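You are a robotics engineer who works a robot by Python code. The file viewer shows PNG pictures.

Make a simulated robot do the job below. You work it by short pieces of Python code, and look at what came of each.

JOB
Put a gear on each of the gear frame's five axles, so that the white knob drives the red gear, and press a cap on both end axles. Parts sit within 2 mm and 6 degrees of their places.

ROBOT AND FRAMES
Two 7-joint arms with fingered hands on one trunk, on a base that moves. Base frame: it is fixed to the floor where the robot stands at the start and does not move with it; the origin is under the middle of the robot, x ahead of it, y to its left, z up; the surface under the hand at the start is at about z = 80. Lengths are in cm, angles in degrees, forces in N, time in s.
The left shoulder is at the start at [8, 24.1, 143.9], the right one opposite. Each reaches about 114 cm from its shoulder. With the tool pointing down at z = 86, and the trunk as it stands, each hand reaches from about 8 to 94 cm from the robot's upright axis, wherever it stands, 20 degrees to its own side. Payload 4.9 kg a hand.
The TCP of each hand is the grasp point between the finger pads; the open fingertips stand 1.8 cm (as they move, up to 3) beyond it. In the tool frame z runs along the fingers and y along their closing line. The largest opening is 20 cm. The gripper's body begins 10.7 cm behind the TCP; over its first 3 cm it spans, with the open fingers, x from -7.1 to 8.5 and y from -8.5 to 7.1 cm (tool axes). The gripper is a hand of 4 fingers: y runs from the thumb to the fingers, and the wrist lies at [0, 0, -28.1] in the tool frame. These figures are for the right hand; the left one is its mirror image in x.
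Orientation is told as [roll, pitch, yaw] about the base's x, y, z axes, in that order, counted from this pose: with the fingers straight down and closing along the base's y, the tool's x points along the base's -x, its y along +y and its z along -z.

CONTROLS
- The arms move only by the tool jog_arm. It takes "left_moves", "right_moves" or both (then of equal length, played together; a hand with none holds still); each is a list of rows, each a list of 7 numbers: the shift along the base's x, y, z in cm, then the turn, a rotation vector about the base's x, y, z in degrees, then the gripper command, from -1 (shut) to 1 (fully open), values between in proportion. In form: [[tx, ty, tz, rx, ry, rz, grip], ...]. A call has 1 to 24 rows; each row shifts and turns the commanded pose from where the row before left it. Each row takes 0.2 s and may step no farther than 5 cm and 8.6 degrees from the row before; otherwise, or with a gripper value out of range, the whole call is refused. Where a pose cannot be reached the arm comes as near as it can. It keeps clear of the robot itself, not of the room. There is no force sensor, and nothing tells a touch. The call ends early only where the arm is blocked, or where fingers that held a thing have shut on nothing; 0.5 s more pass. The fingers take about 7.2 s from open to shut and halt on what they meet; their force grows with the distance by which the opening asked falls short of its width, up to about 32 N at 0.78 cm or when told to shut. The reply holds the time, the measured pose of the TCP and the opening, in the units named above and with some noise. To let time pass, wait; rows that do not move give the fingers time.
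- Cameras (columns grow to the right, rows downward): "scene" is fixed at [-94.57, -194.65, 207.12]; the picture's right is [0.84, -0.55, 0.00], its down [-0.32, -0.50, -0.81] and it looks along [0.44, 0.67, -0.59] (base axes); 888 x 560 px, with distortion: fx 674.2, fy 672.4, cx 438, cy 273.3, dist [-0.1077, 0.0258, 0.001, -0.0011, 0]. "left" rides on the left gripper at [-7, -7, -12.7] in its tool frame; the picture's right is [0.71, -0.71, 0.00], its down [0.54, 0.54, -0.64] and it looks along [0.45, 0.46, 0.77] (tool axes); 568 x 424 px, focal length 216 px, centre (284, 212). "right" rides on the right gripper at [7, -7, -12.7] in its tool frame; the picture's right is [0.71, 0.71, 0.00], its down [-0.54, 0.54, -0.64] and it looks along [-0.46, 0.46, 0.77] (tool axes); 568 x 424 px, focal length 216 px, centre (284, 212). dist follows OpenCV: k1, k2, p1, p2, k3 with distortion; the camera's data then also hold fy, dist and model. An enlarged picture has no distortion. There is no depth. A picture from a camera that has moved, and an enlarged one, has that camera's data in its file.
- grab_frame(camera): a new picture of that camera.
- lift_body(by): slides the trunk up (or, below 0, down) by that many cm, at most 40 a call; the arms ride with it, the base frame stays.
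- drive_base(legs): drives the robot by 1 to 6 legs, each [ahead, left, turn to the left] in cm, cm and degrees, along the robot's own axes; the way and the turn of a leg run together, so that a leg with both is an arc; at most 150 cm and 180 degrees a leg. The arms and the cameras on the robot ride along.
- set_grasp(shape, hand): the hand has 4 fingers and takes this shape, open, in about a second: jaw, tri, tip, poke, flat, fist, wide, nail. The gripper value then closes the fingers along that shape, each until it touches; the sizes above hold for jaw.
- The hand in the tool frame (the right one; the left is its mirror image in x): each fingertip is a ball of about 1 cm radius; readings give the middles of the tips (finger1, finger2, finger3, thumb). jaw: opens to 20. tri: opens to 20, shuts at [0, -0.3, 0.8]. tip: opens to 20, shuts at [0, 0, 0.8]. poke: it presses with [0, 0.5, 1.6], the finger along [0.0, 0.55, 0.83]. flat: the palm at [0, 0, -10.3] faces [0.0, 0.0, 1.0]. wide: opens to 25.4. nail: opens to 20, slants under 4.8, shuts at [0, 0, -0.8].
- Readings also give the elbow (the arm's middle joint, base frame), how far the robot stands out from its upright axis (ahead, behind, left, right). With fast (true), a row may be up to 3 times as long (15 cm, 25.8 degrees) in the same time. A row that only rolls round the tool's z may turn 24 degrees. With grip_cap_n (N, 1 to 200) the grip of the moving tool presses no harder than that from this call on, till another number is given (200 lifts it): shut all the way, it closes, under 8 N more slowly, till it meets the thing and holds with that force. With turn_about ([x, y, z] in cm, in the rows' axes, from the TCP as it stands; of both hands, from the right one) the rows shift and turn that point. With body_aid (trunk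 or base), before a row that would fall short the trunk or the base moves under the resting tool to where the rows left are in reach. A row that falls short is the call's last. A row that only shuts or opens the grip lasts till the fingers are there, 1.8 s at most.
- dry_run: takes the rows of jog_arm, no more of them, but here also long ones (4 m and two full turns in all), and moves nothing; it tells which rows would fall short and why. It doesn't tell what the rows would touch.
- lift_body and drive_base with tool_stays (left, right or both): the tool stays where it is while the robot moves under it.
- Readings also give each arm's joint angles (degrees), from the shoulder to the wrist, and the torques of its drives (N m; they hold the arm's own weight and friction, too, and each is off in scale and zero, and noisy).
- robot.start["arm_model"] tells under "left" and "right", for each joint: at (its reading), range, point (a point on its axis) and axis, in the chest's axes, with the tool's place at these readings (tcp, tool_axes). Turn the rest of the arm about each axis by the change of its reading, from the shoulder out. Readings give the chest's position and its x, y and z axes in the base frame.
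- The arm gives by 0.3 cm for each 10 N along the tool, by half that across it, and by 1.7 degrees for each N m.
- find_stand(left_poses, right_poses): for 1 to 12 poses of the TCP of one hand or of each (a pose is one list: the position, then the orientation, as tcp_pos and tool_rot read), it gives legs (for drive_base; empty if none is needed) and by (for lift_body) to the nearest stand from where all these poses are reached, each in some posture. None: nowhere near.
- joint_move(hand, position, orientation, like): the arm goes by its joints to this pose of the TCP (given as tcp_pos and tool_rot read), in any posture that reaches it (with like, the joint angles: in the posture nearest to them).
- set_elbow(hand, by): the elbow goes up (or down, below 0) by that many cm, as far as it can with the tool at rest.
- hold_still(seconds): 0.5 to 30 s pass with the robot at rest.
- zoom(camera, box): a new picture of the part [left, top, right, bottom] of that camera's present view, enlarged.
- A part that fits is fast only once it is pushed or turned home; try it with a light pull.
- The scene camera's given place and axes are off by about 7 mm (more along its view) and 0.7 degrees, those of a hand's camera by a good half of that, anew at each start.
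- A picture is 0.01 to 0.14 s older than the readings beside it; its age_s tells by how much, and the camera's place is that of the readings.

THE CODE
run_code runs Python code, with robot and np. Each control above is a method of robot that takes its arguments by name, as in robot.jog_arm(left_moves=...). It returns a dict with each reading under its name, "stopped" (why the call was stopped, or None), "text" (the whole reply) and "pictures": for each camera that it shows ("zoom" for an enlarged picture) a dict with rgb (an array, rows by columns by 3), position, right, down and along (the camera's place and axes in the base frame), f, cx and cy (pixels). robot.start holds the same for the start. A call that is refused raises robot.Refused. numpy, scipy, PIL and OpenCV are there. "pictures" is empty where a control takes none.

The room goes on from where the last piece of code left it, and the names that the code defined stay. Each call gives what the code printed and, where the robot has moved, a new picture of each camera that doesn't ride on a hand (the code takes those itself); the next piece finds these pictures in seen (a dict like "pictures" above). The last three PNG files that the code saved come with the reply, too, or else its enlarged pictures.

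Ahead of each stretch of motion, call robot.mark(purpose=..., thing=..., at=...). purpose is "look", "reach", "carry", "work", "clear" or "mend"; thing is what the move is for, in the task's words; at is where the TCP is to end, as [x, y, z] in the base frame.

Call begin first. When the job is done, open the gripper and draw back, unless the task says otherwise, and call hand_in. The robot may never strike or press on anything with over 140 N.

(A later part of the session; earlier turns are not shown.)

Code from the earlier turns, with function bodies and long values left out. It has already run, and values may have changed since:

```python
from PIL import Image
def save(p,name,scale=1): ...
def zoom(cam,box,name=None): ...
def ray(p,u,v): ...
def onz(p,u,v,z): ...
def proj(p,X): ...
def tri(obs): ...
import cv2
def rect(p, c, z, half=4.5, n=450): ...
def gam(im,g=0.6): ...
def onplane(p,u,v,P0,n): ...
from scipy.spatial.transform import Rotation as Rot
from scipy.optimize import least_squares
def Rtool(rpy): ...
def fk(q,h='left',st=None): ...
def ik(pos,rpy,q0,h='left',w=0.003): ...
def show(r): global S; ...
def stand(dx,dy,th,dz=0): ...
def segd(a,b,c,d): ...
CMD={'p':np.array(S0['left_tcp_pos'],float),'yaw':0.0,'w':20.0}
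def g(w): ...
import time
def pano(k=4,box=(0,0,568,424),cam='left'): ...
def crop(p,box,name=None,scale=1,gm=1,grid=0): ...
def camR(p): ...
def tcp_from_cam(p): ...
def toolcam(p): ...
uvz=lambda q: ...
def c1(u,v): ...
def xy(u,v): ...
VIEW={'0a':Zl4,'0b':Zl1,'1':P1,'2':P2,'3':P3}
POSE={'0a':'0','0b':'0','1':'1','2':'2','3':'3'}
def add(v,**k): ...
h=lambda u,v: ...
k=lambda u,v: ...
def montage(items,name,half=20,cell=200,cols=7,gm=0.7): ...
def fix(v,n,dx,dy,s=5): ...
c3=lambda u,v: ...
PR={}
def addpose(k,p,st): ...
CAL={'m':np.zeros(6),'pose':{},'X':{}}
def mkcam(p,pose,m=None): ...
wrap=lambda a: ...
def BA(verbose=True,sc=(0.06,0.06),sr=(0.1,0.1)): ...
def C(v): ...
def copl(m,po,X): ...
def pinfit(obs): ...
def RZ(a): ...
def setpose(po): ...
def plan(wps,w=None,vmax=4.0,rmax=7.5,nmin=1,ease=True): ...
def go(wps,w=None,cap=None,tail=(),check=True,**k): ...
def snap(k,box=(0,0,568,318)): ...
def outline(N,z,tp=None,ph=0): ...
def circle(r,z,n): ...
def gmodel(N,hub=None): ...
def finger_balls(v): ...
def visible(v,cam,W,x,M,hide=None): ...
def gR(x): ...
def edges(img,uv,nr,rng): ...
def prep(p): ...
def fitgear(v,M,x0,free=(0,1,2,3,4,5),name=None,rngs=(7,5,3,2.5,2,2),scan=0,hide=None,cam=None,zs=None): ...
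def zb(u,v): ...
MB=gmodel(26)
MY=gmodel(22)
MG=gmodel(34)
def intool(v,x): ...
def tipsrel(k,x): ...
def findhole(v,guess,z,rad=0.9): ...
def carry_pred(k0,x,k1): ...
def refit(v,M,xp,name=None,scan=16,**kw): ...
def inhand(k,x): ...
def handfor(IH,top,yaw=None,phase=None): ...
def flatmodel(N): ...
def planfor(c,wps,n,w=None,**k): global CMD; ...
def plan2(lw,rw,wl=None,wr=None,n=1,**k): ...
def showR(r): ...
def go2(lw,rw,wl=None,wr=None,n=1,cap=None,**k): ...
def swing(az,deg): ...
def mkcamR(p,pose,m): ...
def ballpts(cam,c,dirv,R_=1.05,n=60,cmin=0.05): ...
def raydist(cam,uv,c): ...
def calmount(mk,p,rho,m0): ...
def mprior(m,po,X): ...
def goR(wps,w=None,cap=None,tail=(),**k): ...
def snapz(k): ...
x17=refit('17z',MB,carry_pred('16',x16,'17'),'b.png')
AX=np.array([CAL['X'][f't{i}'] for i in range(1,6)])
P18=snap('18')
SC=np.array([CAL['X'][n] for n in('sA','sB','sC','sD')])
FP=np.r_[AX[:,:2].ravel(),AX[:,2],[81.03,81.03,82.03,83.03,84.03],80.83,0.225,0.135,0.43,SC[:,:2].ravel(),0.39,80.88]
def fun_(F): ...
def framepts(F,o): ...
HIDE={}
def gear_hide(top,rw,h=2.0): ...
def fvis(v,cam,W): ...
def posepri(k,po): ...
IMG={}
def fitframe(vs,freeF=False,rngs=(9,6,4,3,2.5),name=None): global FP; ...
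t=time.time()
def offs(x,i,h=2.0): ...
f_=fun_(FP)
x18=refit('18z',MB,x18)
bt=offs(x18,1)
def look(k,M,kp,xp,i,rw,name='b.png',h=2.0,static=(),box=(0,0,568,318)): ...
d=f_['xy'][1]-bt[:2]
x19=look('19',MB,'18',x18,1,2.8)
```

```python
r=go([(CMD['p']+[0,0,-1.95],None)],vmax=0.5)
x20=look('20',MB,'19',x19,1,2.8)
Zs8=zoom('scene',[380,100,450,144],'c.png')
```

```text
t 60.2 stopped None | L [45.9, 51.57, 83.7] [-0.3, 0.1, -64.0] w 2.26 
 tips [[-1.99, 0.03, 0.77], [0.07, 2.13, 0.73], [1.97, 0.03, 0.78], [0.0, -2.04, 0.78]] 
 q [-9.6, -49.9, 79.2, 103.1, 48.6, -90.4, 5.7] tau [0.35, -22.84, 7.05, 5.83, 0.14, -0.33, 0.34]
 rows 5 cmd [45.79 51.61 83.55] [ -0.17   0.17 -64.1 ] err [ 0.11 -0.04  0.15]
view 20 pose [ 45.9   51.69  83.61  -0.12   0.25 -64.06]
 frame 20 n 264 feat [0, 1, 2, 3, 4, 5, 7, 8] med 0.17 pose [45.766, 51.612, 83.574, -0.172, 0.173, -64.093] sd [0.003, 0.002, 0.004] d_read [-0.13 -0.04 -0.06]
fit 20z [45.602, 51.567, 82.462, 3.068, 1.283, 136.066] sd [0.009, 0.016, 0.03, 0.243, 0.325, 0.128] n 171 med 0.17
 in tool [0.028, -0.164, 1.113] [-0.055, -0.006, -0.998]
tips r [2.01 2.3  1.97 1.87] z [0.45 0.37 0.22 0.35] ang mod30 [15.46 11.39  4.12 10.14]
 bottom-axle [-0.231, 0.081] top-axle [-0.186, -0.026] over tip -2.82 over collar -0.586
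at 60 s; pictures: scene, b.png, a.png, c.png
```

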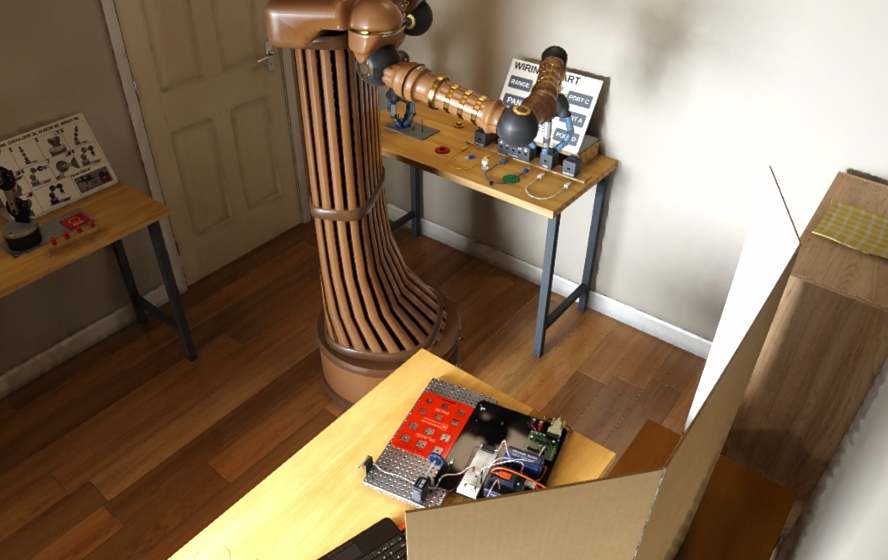

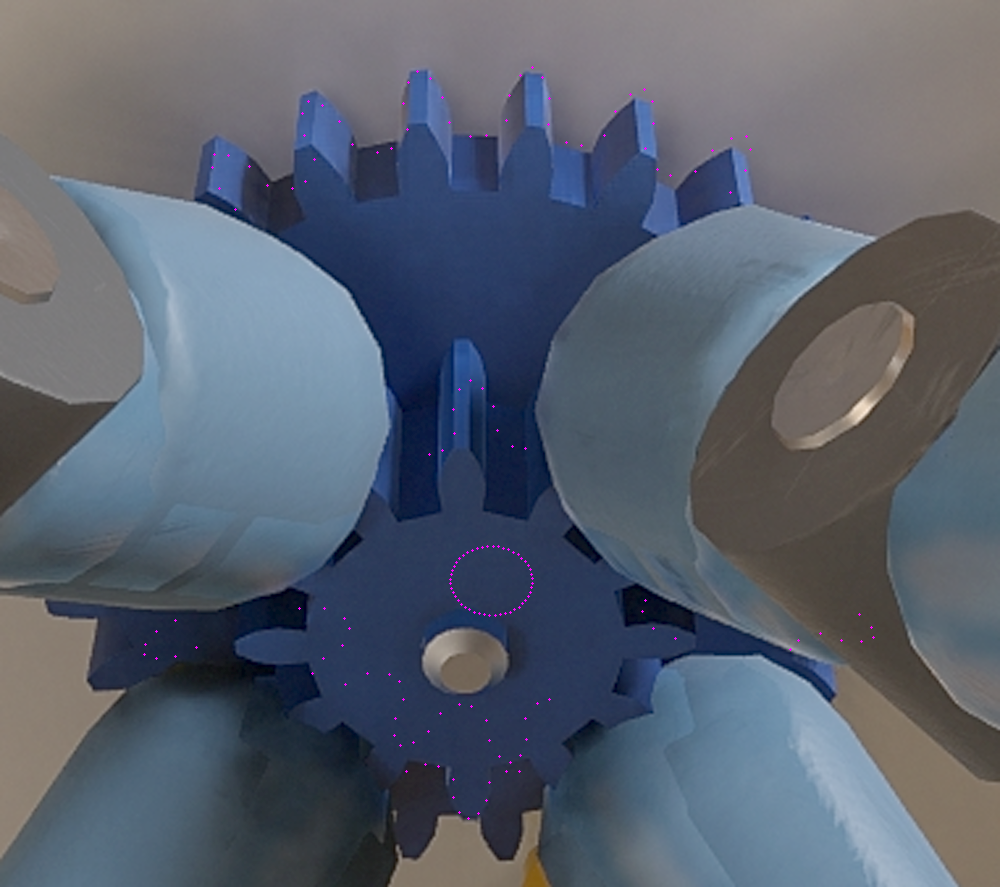

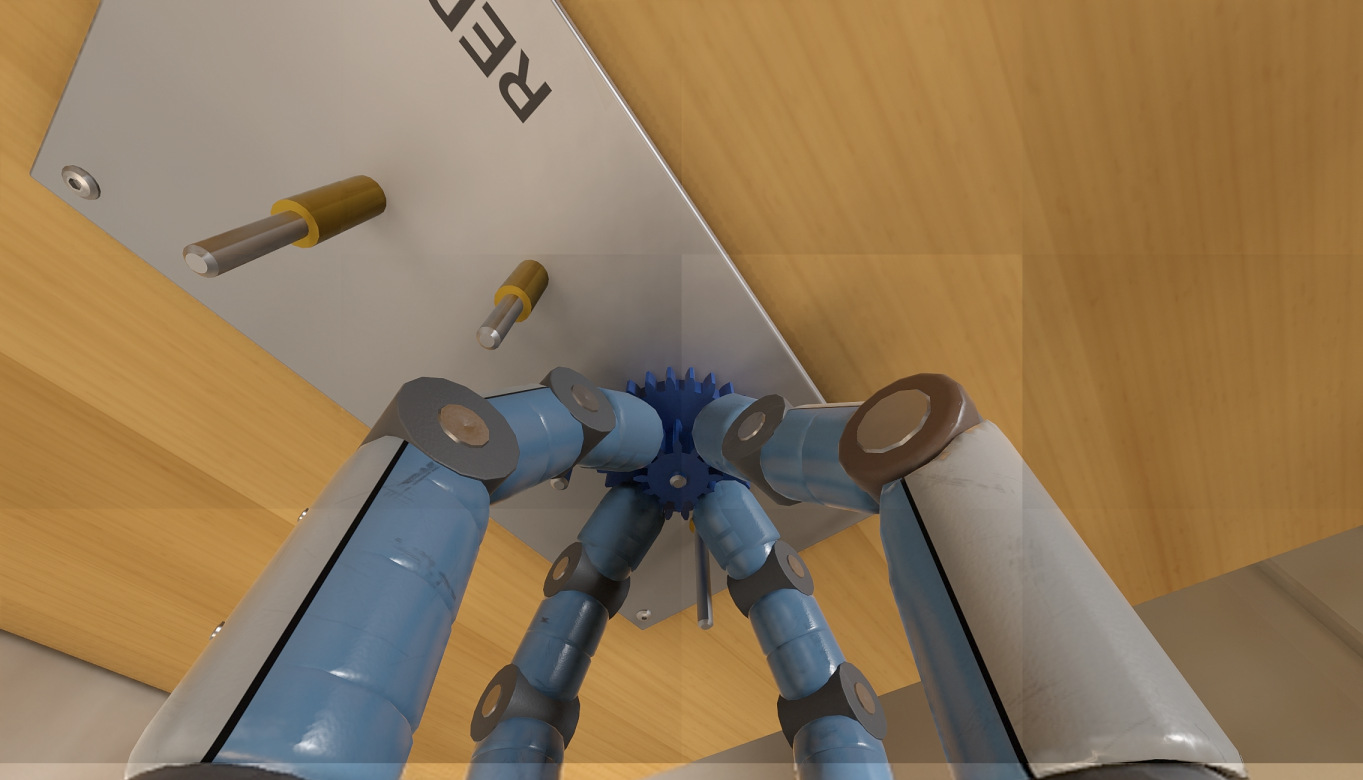

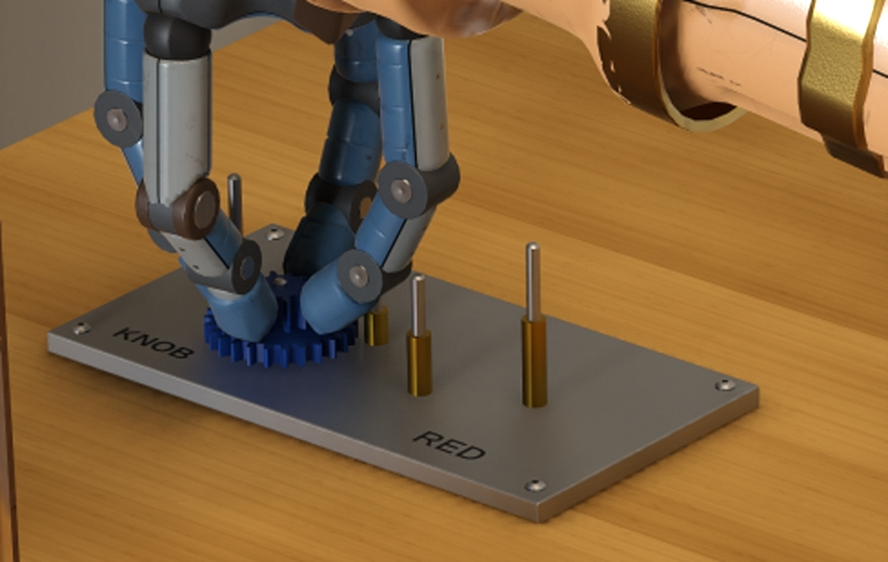

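```python
def nohole(M):
    m=M['part']!=0;return dict(P=M['P'][m],T=M['T'][m],part=M['part'][m],occ=M['occ'])
MBn,MYn,MGn=nohole(MB),nohole(MY),nohole(MG)
x20=fitgear('20z',MBn,carry_pred('19',x19,'20'));offs(x20,1)
p=CMD['p'].copy()
robot.mark(purpose='clear',thing='blue gear',at=[float(p[0]),float(p[1]),89.0])
r=robot.jog_arm(left_moves=[[0,0,0,0,0,0,g(3.1)],[0,0,0.6,0,0,0,g(3.1)],[0,0,1.8,0,0,0,g(3.4)],[0,0,3,0,0,0,g(3.8)]]);show(r);CMD['p']=p+[0,0,5.4];CMD['w']=3.8
P21=snap('21');HIDE['21']=gear_hide(x20[:3],2.8);fitframe(['21'],rngs=(10,7,4,3,2))
xB=fitgear('21',MBn,np.r_[f_['xy'][1],83.05,0,0,x20[5]],scan=14,name='a.png');offs(xB,1)
robot.mark(purpose='reach',thing='white knob',at=[54.1,-0.35,84.2])
r=go([((46,45,90.5),RZ(-68)),((53,5,89.5),RZ(-90)),((54.1,-0.35,86.8),None)],vmax=[3,4.2,2.5])
P22=snap('22');crop(P22,(0,0,2272,1300),'b.png',0.6,0.8);crop(VIEW['22z'],(0,0,568,424),'c.png',2.2,0.9)
```

```text
fit 20z [45.779, 51.6, 82.983, 0.138, 0.156, 131.716] sd [0.004, 0.01, 0.017, 0.164, 0.173, 0.085] n 123 med 0.32
 bottom-axle [-0.014, 0.012] top-axle [-0.009, 0.008] over tip -2.302 over collar -0.069
t 62.2 stopped None | L [45.82, 51.46, 88.95] [-0.3, 0.1, -64.0] w 3.87 
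 tips [[-2.87, 0.05, 0.87], [-0.03, 2.84, 0.8], [2.88, 0.05, 0.79], [0.05, -2.93, 0.81]] 
 q [-9.7, -52.3, 82.5, 108.1, 51.9, -95.3, 7.8] tau [-1.18, -23.71, 8.39, 5.11, 0.06, 0.0, 0.28]
view 21 pose [ 45.66  51.5   88.99  -0.04   0.17 -64.07]
 frame 21 n 288 feat [0, 1, 2, 3, 4, 5, 8] med 0.16 pose [45.632, 51.5, 88.928, -0.091, 0.206, -64.055] sd [0.006, 0.004, 0.008] d_read [-0.08  0.02 -0.05]
fit 21 [45.792, 51.593, 82.946, -0.082, 0.023, 131.784] sd [0.004, 0.009, 0.02, 0.12, 0.136, 0.06] n 263 med 0.22
 bottom-axle [0.003, -0.002] top-axle [0.004, 0.001] over tip -2.339 over collar -0.106
t 65.9 stopped None | L [53.97, -0.32, 86.94] [0.1, -0.1, -90.0] w 3.92 
 tips [[-2.87, 0.05, 0.87], [-0.03, 2.84, 0.8], [2.88, 0.05, 0.79], [0.05, -2.93, 0.81]] 
 q [-43.4, -37.4, 51.2, 135.0, 29.7, -106.9, 51.4] tau [-0.23, -10.39, 3.35, 7.99, 0.09, 0.07, 0.31]
 rows 16 cmd [54.1  -0.35 86.8 ] [  0.   0. -90.] err [-0.13  0.03  0.14]
view 22 pose [ 53.99  -0.35  86.96   0.01   0.06 -90.03]
at 66 s; pictures: scene, a.png, b.png, c.png
```

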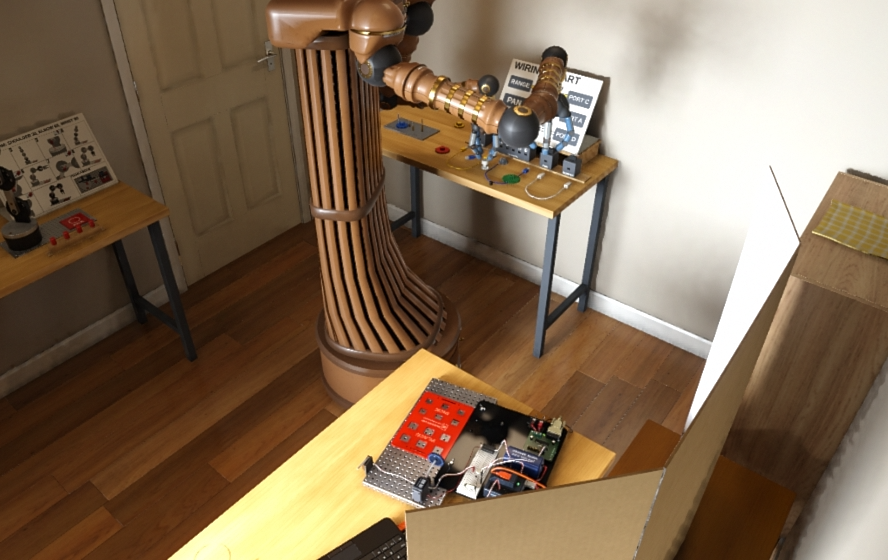

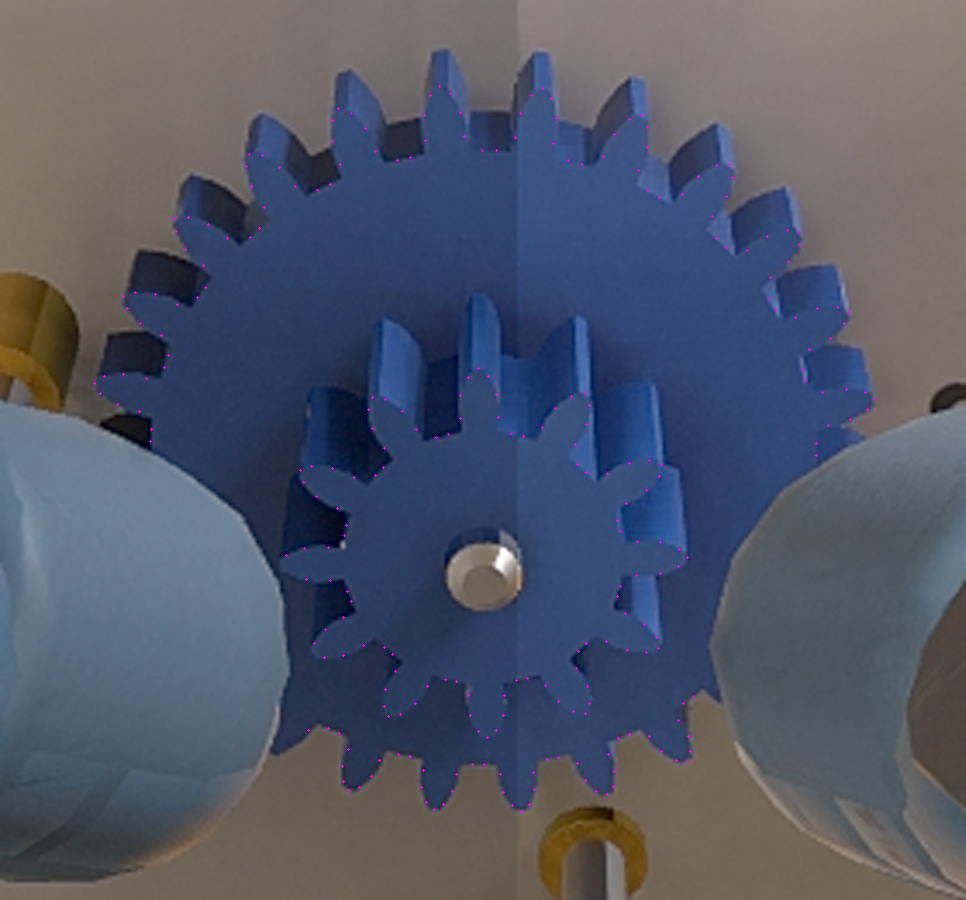

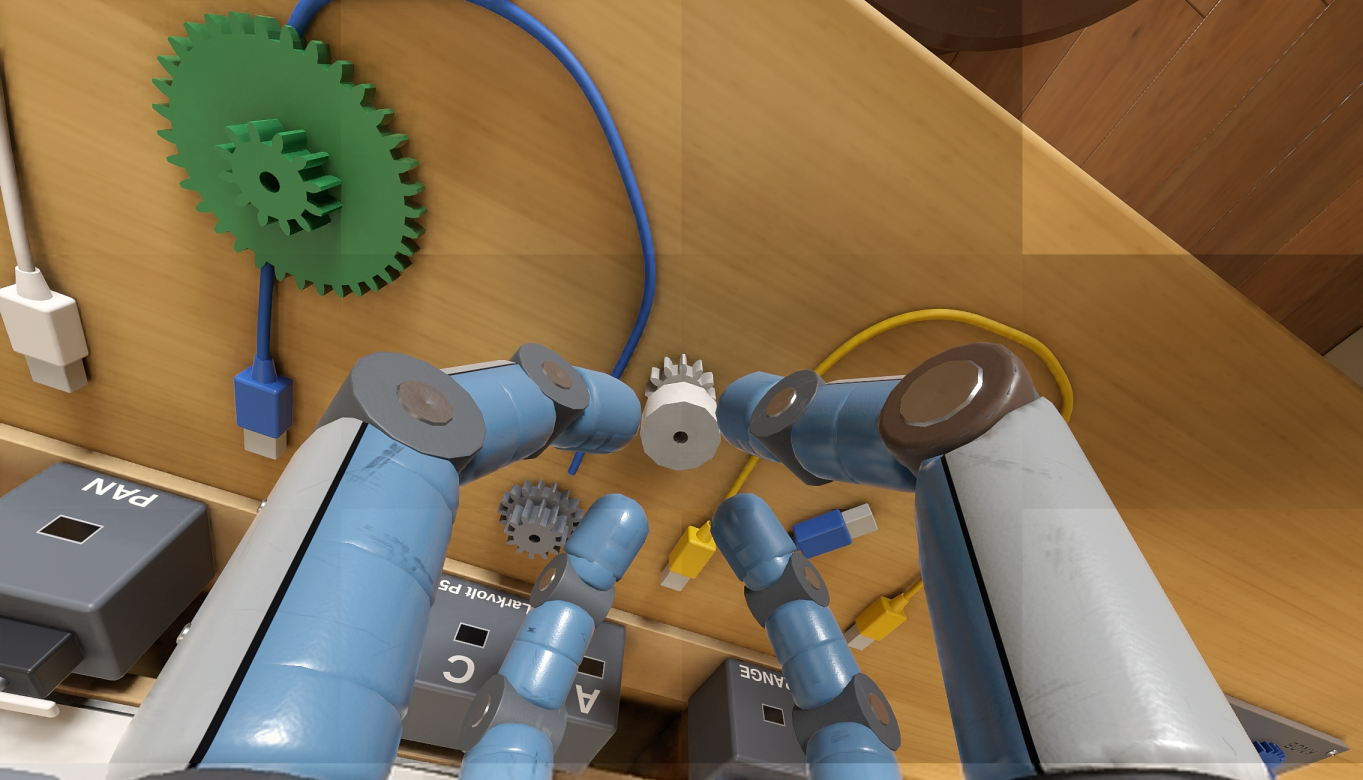

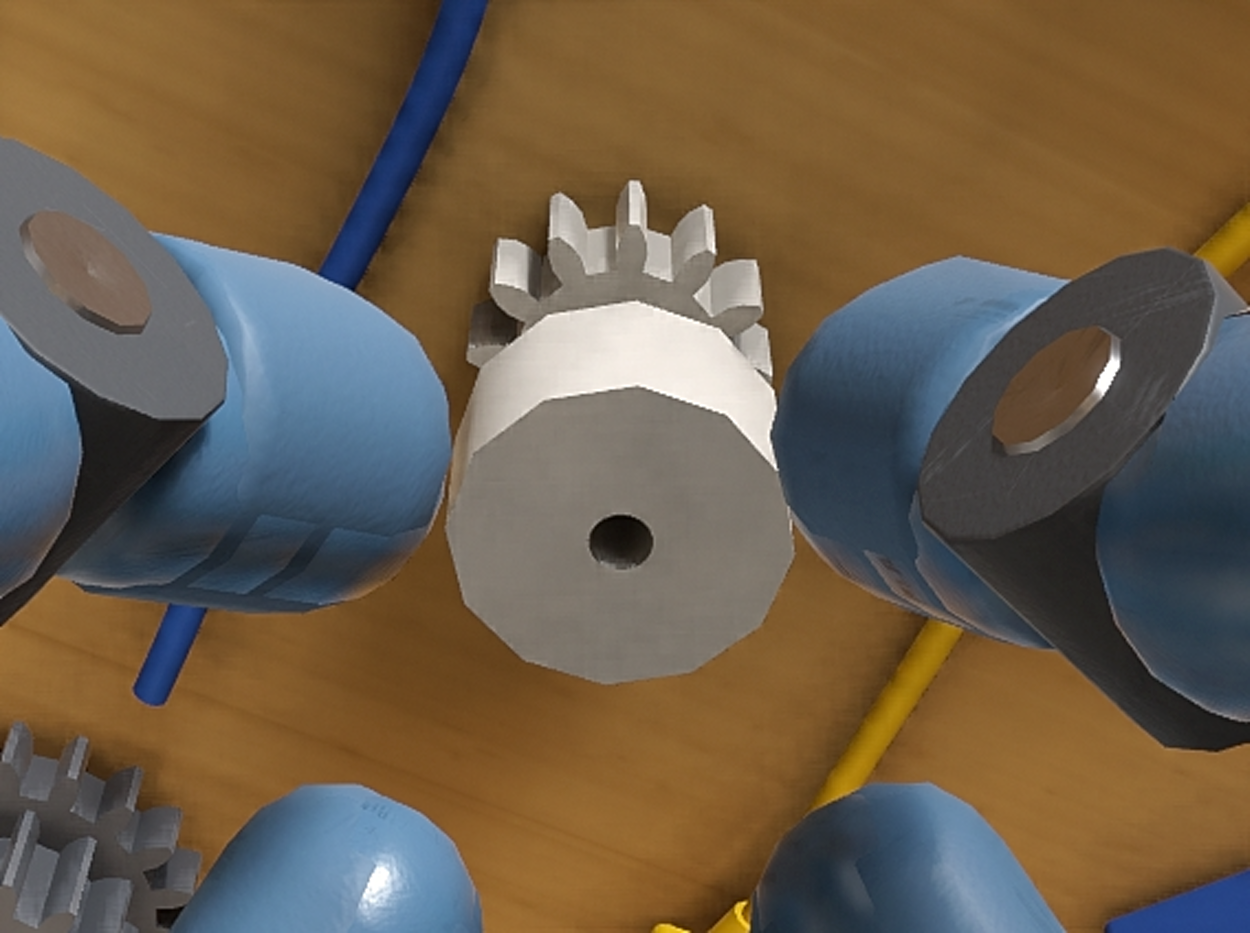

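```python
xG0=fitgear('22',MG,[*onz(C('22'),269/.6,181/.6,82),0,0,0],free=(0,1,2,5),scan=180);_=fitgear('22',MG,xG0,name='a.png')
def poly(r,z,n=12,m=5):
    P=[];T=[]
    for i in range(n):
        a=RZ(360/n*i).apply([r,0,z]);b=RZ(360/n*(i+1)).apply([r,0,z])
        for s in np.linspace(.15,.85,m): P.append(a+(b-a)*s);T.append((b-a)/np.linalg.norm(b-a))
    return np.array(P),np.array(T)
def wmodel(H=4.1,rh=1.4,hh=1.4,tp=0.8):
    parts=[circle(.25,0,48),poly(rh,0),poly(rh,-hh),outline(12,-H+tp),outline(12,-H)]
    part=np.concatenate([[i]*len(p) for i,(p,t) in enumerate(parts)])
    M=dict(P=np.vstack([p for p,t in parts]),T=np.vstack([t for p,t in parts]),part=part,occ=[(rh-0.09,-hh-0.3,0)])
    M['front']=part>=2;return M
def fitshape(v,mk,x,par,free,fixz=None,rngs=(6,4,3,2,2)):
    cam=C(v);img=prep(cam);x=np.array(x,float);par=np.array(par,float);free=list(free)
    for rng in rngs:
        M=mk(*par);W=gR(x).apply(M['P'])+x[:3];uv=proj(cam,W);t=proj(cam,W+.01*gR(x).apply(M['T']))-uv;t/=np.linalg.norm(t,axis=1)[:,None];nr=np.c_[-t[:,1],t[:,0]]
        ok=visible(v,cam,W,x,M);d,G=edges(img,uv[ok],nr[ok],rng);tg=uv[ok]+nr[ok]*d[:,None];wt=np.clip((G-2)/10,0,1)
        def f(y):
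            xx=x.copy();xx[free]=y[:len(free)];pp=y[len(free):]
            return np.r_[wt*((proj(cam,gR(xx).apply(mk(*pp)['P'][ok])+xx[:3])-tg)*nr[ok]).sum(1),np.full(30,(xx[2]-pp[0]-fixz)*30 if fixz else 0)]
        s=least_squares(f,np.r_[x[free],par],loss='soft_l1',f_scale=0.6,x_scale='jac');x[free]=s.x[:len(free)];par=s.x[len(free):]
    print('shape',x.round(3).tolist(),par.round(3).tolist(),np.median(abs(s.fun)));return x,par
zt=xG0[2]-2;cw=C('22z');s2=lambda u,v:(u/2.2,v/2.2)
fb=onz(cw,*s2(635,181),zt);print('front tooth bottom',fb)
ctr=fb[:2]+1.38*np.array([np.cos(np.radians(41)),np.sin(np.radians(41))])
o,d=ray(cw,*s2(621,541));tt=(ctr-o[:2])@d[:2]/(d[:2]@d[:2]);top=o+d*tt;print('top',top,top[2]-zt)
xw,pw=fitshape('22z',wmodel,[*top,0,0,41],[top[2]-zt,1.4,1.4,0.8],(0,1,2,5),fixz=zt)
MW=wmodel(*pw);xw=fitgear('22z',MW,xw,free=(0,1,2,5),name='b.png');tipsrel('22',xw)
```

```text
fit 22 [57.043, -13.589, 82.018, 0.0, 0.0, -51.708] sd [0.005, 0.003, 0.008, 0.028] n 462 med 0.34
fit 22 [57.044, -13.59, 82.017, 0.002, -0.024, -51.705] sd [0.005, 0.003, 0.009, 0.05, 0.055, 0.031] n 462 med 0.33
front tooth bottom [52.98 -1.1  80.02]
top [54.05 -0.22 83.81] 3.7887837190753686
shape [54.042, -0.221, 83.84, 0.0, 0.0, 39.824] [3.821, 1.408, 1.415, 0.918] 0.1672276474371689
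fit 22z [54.04, -0.224, 83.847, 0.0, 0.0, 39.805] sd [0.006, 0.006, 0.014, 0.134] n 202 med 0.2
tips r [2.99 2.8  2.76 2.98] z [2.24 2.32 2.33 2.31] ang mod30 [20.2  16.99 20.13 21.61]
at 66 s; pictures: a.png, b.png
```

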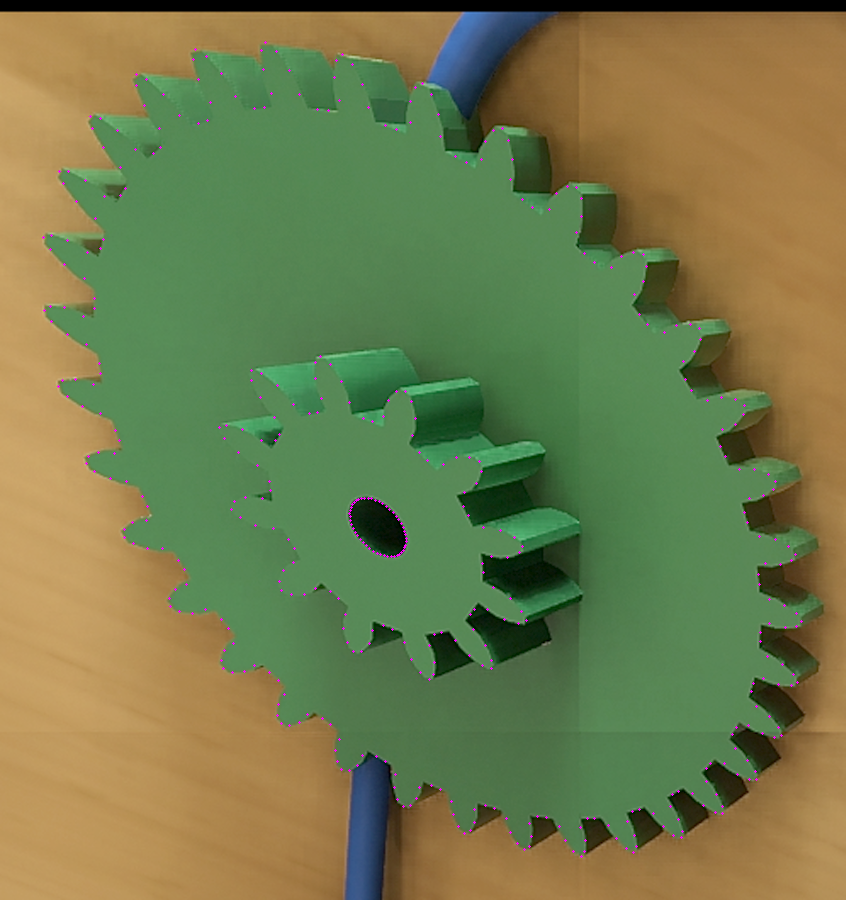

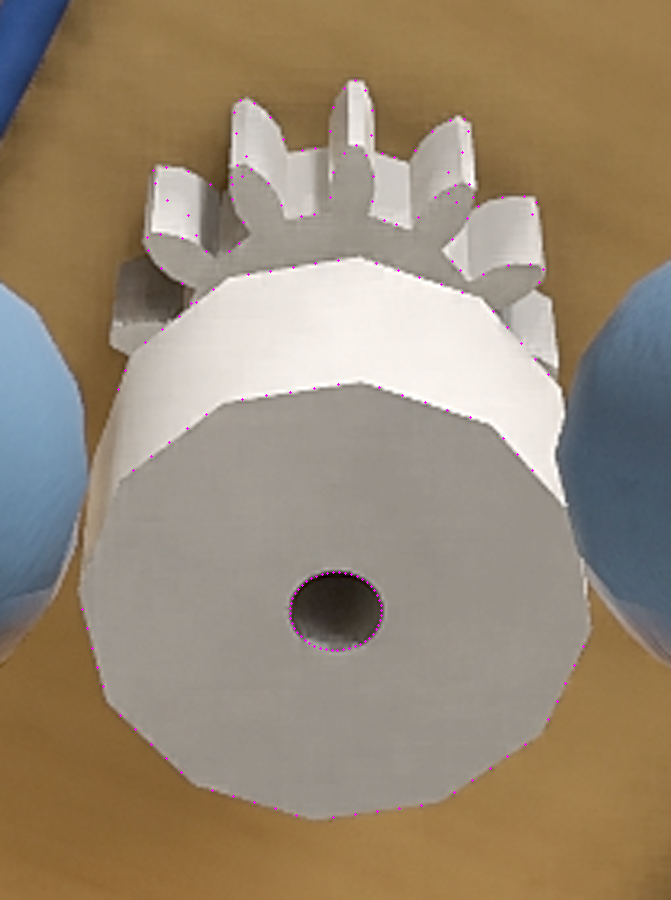

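```python
MW=wmodel(3.8,1.4,1.4,0.9);xw=fitgear('22z',MW,xw,free=(0,1,2,5))
setpose(CAL['pose']['22'])
tg=np.r_[(xw[:2]+[54.04,-0.224])/2,83.85+0.2]
r=go([(tg+[0,0,1.9],RZ(-95.2)),(tg,None)],3.5,vmax=0.9,tail=(3.5,0),cap=7)
snapz('23');xw23=refit('23z',MW,xw,'b.png')
```

```text
fit 22z [54.007, -0.256, 83.921, 0.0, 0.0, 39.81] sd [0.006, 0.006, 0.015, 0.131] n 202 med 0.23
t 68.4 stopped None | L [54.23, -0.32, 83.96] [0.0, -0.2, -94.9] w 2.04 
 tips [[-2.14, 0.0, 0.85], [-0.09, 2.23, 0.87], [2.11, -0.07, 0.73], [0.0, -1.94, 0.9]] 
 q [-43.8, -38.7, 48.9, 131.5, 28.8, -101.8, 47.0] tau [-1.06, -9.96, 3.56, 8.03, 0.05, -0.06, 0.35]
 rows 7 cmd [54.02 -0.24 84.05] [  0.    0.  -95.2] err [ 0.21 -0.08 -0.09]
view 23 pose [ 54.16  -0.32  83.92   0.1   -0.09 -94.82]
fit 23z [54.169, -0.329, 83.911, -0.456, 0.164, 39.786] sd [0.007, 0.006, 0.012, 0.119, 0.105, 0.342] n 154 med 0.2
 in tool [-0.005, 0.009, 0.006] [0.007, 0.004, -1.0]
tips r [2.13 2.23 2.12 1.95] z [-0.86 -0.86 -0.71 -0.9 ] ang mod30 [15.25 13.35 17.43 15.06]
at 68 s; pictures: scene, b.png
```

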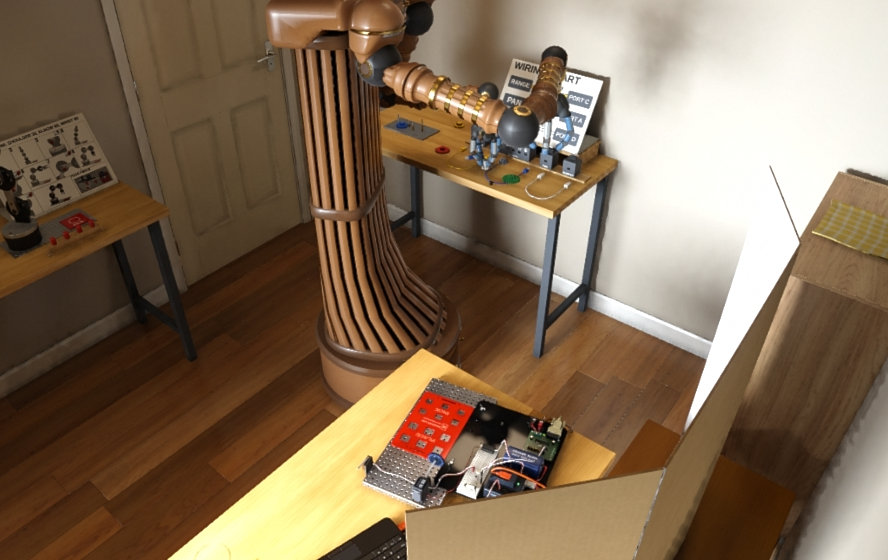

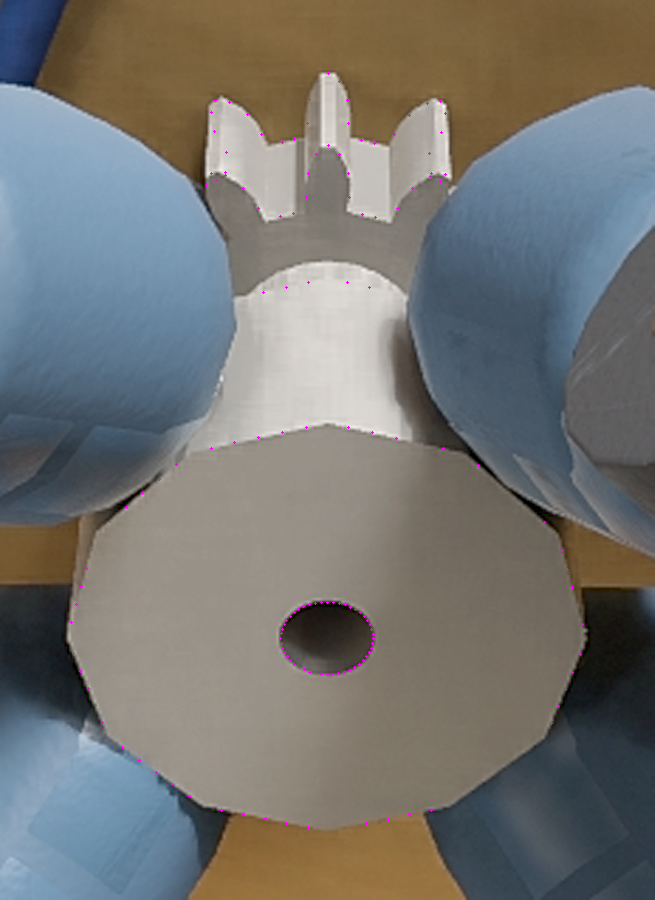

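```python
def meshphase(i_fixed,ph_fixed,N_fixed,i_new,N_new,near):
    d=f_['xy'][i_new]-f_['xy'][i_fixed];al=np.degrees(np.arctan2(d[1],d[0]))
    fa=(ph_fixed-al)*N_fixed/360;ph=al+180+(0.5-fa)*360/N_new;st=360/N_new
    return ph+np.round((near-ph)/st)*st
IH=inhand('23',xw23);setpose(CAL['pose']['23'])
phW=meshphase(1,xB[5],26,0,12,xw23[5]+44);print(phW)
pT,RT=handfor(IH,[*f_['xy'][0],85.72+0.5+3.8],phase=phW);print(pT,RT.as_euler('xyz',degrees=True))
RT=RZ(RT.as_euler('xyz',degrees=True)[2])
robot.mark(purpose='carry',thing='white knob',at=[46.2,55.4,84.8])
r=go([(CMD['p']+[0,0,2],None),(CMD['p']+[-0.5,3,5],RZ(-90)),((45.5,44,92.3),RZ(-56)),(pT+[0,-2.5,1.7],RT),(pT+[0,0,1.0],None),(pT,None)],vmax=[1.5,2.5,3.5,3,1.5,0.7])
def look(k,M,kp,xp,i,rw,name='b.png',h=2.0,static=(),box=(0,0,568,318),hole=True):
    p=snap(k,box);xq=carry_pred(kp,xp,k)
    HIDE[k]=([(xq[:3]-[0,0,dz],1.45) for dz in(0,0.7,1.4,2.9,3.8)]+[(xq[:3]-[0,0,2.1],0.7)] if h==3.8 else gear_hide(xq[:3],rw,h))+list(static)
    fitframe([k],rngs=(10,7,4,3,2));xq=carry_pred(kp,xp,k)
    if hole: x=refit(k+'z',M,xq,name)
    else: x=fitgear(k+'z',M,xq,name=name,scan=8);print(' in tool',*[a.round(3).tolist() for a in intool(k,x)])
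    offs(x,i,h);crop(p,(0,0,2272,1300),'a.png',0.6,0.7);return x
ST=gear_hide(xB[:3],2.8)
xw24=look('24',MW,'23',xw23,0,1.4,h=3.8,static=ST)
xB24=fitgear('24',MBn,xB,scan=10)
Zs8=zoom('scene',[380,95,450,139],'c.png')
```

```text
84.2217360926636
[46.2  55.4  90.03] [  0.23   0.38 -50.39]
t 73.3 stopped None | L [46.39, 55.46, 90.15] [0.0, 0.0, -50.7] w 2.02 
 tips [[-2.14, 0.0, 0.85], [-0.05, 2.22, 0.89], [2.11, -0.07, 0.73], [0.0, -1.94, 0.9]] 
 q [-13.3, -53.3, 87.2, 102.6, 53.7, -95.2, 17.6] tau [-0.55, -25.35, 8.7, 5.62, -0.06, 0.05, 0.35]
 rows 23 cmd [46.2  55.4  90.03] [  0.     0.   -50.39] err [0.19 0.06 0.12]
view 24 pose [ 46.31  55.47  90.08   0.04   0.02 -50.69]
 frame 24 n 213 feat [0, 1, 2, 3, 7] med 0.22 pose [46.21, 55.484, 89.981, 0.032, -0.008, -50.698] sd [0.007, 0.006, 0.014] d_read [-0.12  0.02 -0.12]
fit 24z [46.232, 55.499, 89.97, -0.881, 0.196, 84.555] sd [0.002, 0.009, 0.012, 0.081, 0.142, 0.352] n 155 med 0.23
 in tool [-0.003, 0.027, 0.011] [0.01, 0.013, -1.0]
tips r [2.13 2.2  2.12 1.95] z [-0.86 -0.85 -0.7  -0.91] ang mod30 [14.33 13.73 17.11 14.42]
 bottom-axle [0.005, 0.039] top-axle [0.018, 0.097] over tip 0.429 over collar 5.171
fit 24 [45.788, 51.591, 82.96, -0.085, -0.022, 131.805] sd [0.002, 0.005, 0.016, 0.113, 0.115, 0.042] n 342 med 0.26
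at 73 s; pictures: scene, b.png, a.png, c.png
```

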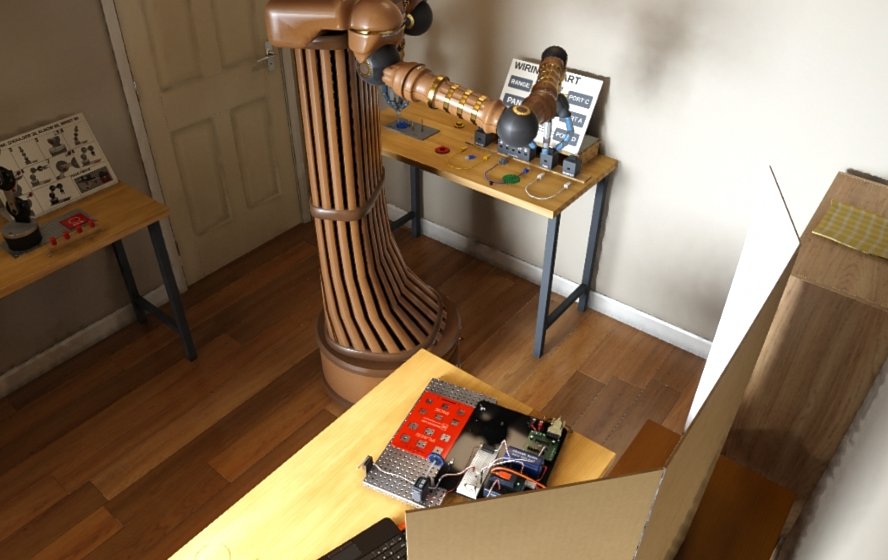

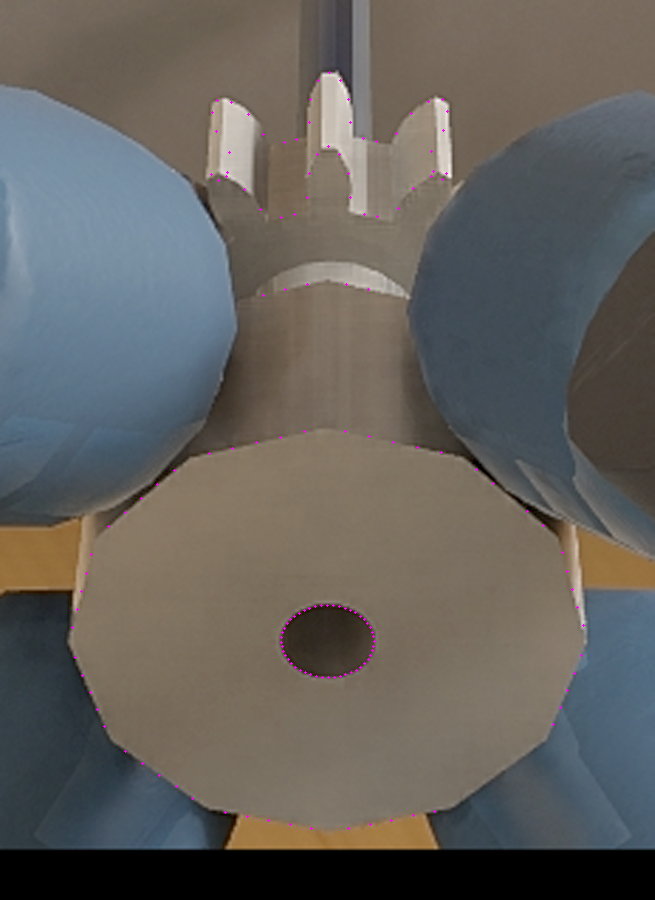

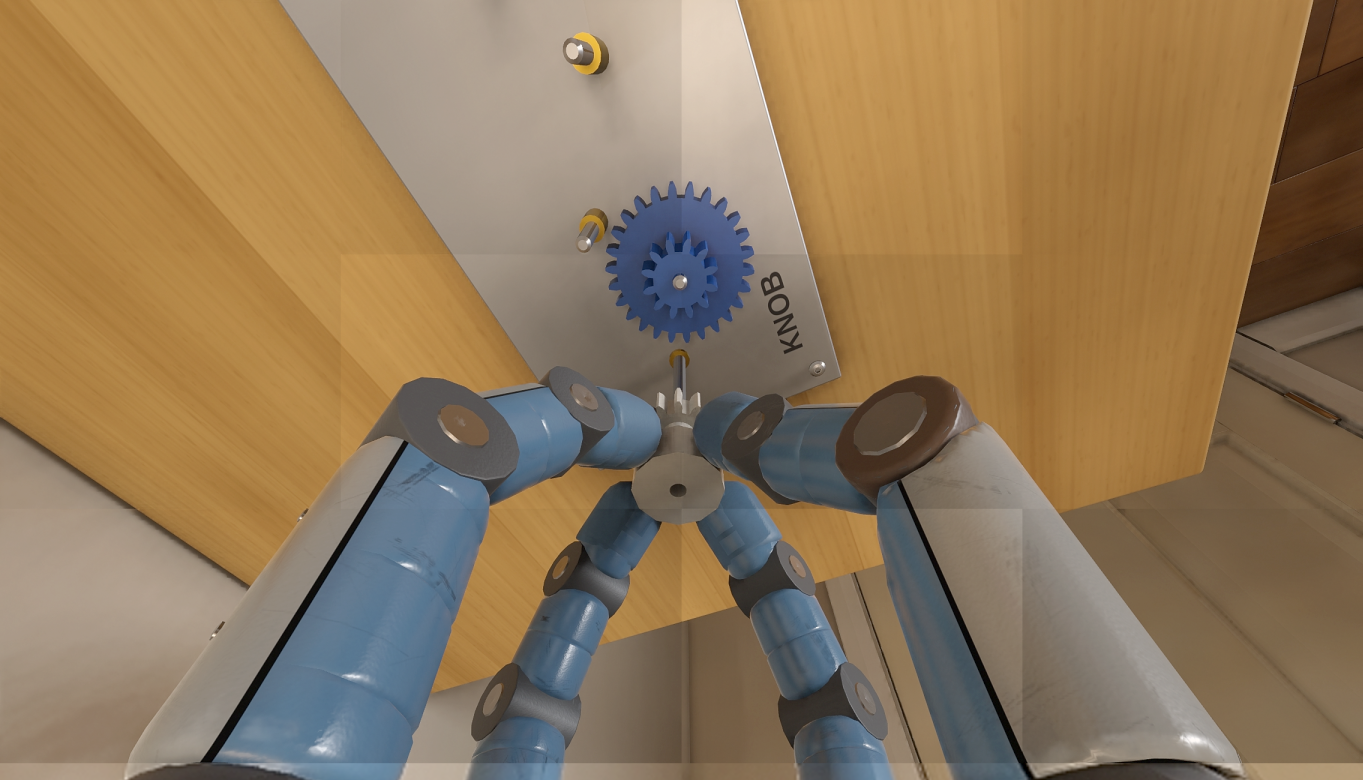

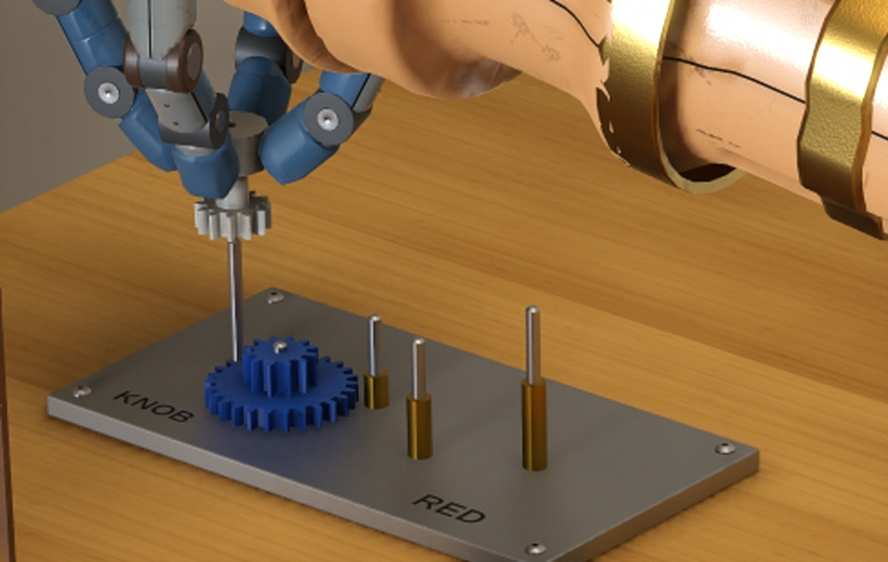

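```python
setpose(CAL['pose']['24']);d=np.array([-0.01,-0.06])
r=go([(CMD['p']+[*d,-0.25],None),(CMD['p']+[*d,-0.85],None)],vmax=0.25,ease=False)
xw25=look('25',MW,'24',xw24,0,1.4,h=3.8,static=ST)
```

```text
t 74.4 stopped None | L [46.23, 55.28, 89.17] [0.0, 0.0, -50.7] w 2.01 
 tips [[-2.14, 0.0, 0.85], [-0.05, 2.22, 0.89], [2.11, -0.07, 0.73], [0.0, -1.94, 0.9]] 
 q [-13.1, -52.9, 86.6, 102.1, 53.1, -94.5, 17.3] tau [0.71, -25.4, 9.0, 5.07, -0.31, 0.04, 0.3]
 rows 4 cmd [46.2  55.42 89.13] [  0.03  -0.01 -50.7 ] err [ 0.03 -0.14  0.04]
view 25 pose [ 46.2   55.41  89.14   0.09   0.06 -50.65]
 frame 25 n 204 feat [0, 1, 2, 3, 8] med 0.2 pose [46.18, 55.446, 89.173, 0.079, 0.045, -50.699] sd [0.007, 0.006, 0.013] d_read [-0.03  0.07  0.02]
fit 25z [46.211, 55.458, 89.154, -1.116, 0.468, 84.52] sd [0.002, 0.009, 0.012, 0.076, 0.143, 0.363] n 156 med 0.23
 in tool [-0.01, 0.032, 0.019] [0.011, 0.02, -1.0]
tips r [2.12 2.2  2.13 1.95] z [-0.85 -0.83 -0.69 -0.92] ang mod30 [14.37 13.97 17.16 14.21]
 bottom-axle [-0.034, -0.017] top-axle [-0.003, 0.057] over tip -0.387 over collar 4.355
at 74 s; pictures: scene, b.png, a.png
```

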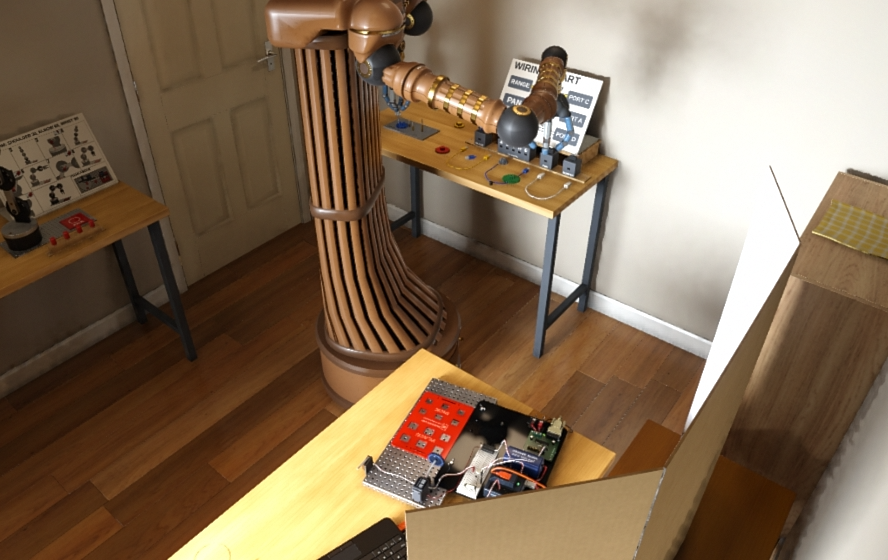

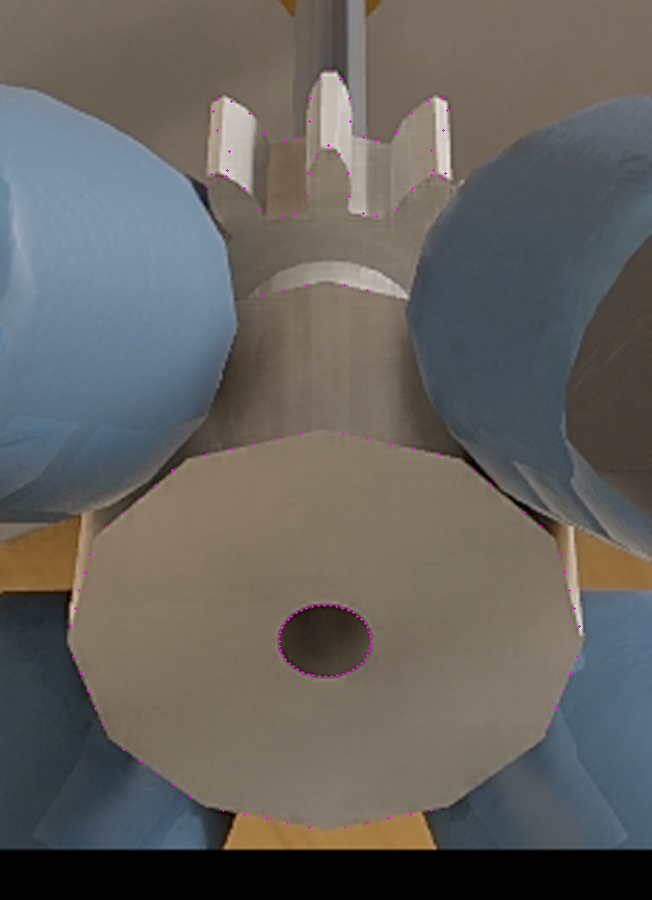

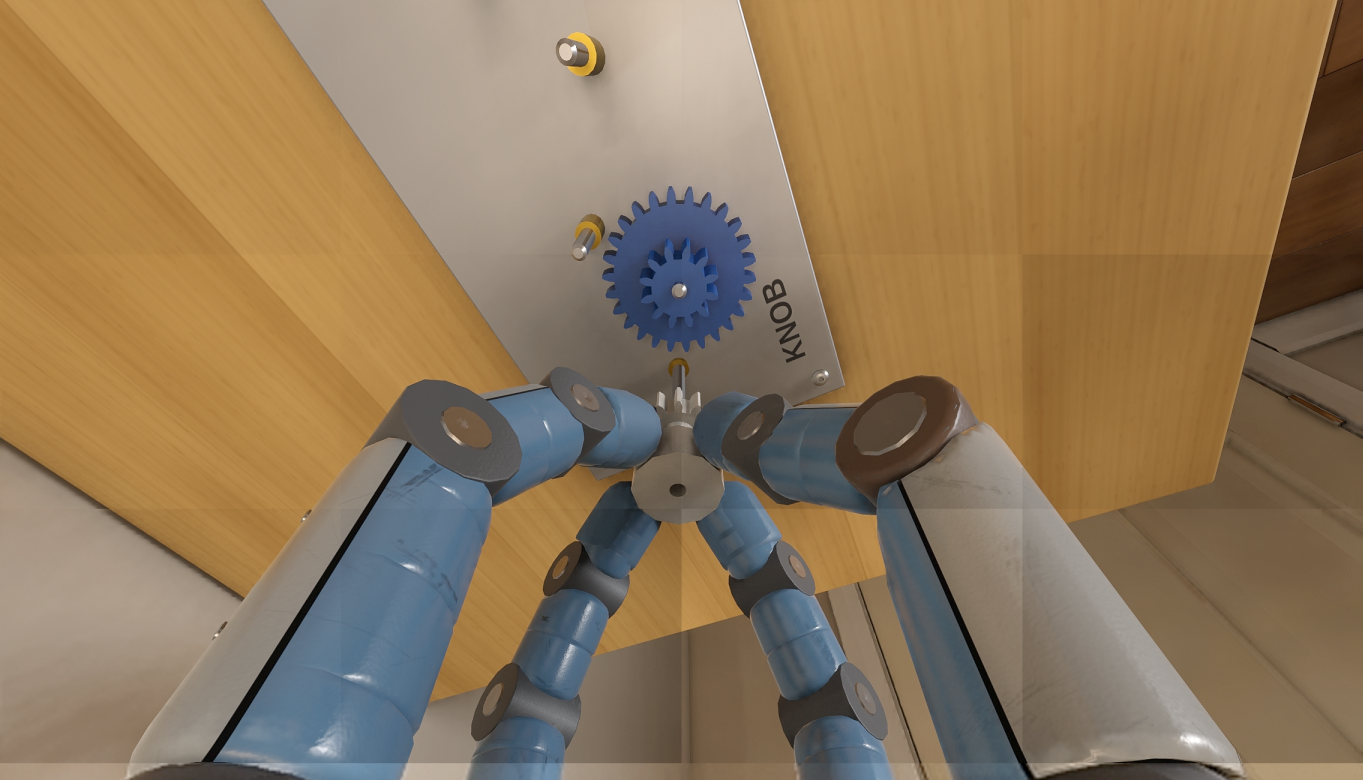

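```python
MWn=nohole(MW);MWn['front']=MW['front'][MW['part']!=0]
p=CMD['p'].copy()
r=go([(p+[0.01,-0.03,-1],None),(p+[0.01,-0.05,-3.2],None),(p+[0.01,-0.05,-4.38],None)],vmax=[0.5,0.7,0.35])
xw26=look('26',MWn,'25',xw25,0,1.4,h=3.8,static=ST,hole=False)
xB26=fitgear('26',MBn,xB,scan=10)
Zs8=zoom('scene',[380,95,450,139],'c.png')
```

```text
t 76.9 stopped None | L [46.24, 55.36, 84.98] [0.1, 0.0, -50.8] w 2.05 
 tips [[-2.04, 0.08, 0.76], [-0.05, 2.22, 0.89], [2.11, -0.07, 0.73], [-0.01, -2.04, 0.71]] 
 q [-12.9, -50.9, 84.0, 98.5, 50.5, -90.6, 15.6] tau [1.44, -24.99, 7.34, 4.29, -0.41, -0.46, 0.3]
 rows 10 cmd [46.21 55.37 84.75] [  0.03  -0.01 -50.7 ] err [ 0.03 -0.01  0.23]
view 26 pose [ 46.23  55.37  84.91   0.22   0.06 -50.82]
 frame 26 n 192 feat [0, 1, 2, 3, 8] med 0.2 pose [46.141, 55.381, 84.866, 0.181, 0.046, -50.73] sd [0.005, 0.002, 0.007] d_read [-0.09  0.01 -0.07]
fit 26z [46.184, 55.386, 84.876, -0.002, -0.172, 83.817] sd [0.004, 0.01, 0.014, 0.101, 0.222, 0.48] n 100 med 0.21
 in tool [-0.023, 0.037, -0.01] [0.003, 0.001, -1.0]
 bottom-axle [-0.019, -0.016] top-axle [-0.031, -0.016] over tip -4.665 over collar 0.077
fit 26 [45.788, 51.592, 82.953, -0.02, -0.077, 131.788] sd [0.002, 0.004, 0.011, 0.091, 0.095, 0.041] n 341 med 0.31
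at 77 s; pictures: scene, b.png, a.png, c.png
```

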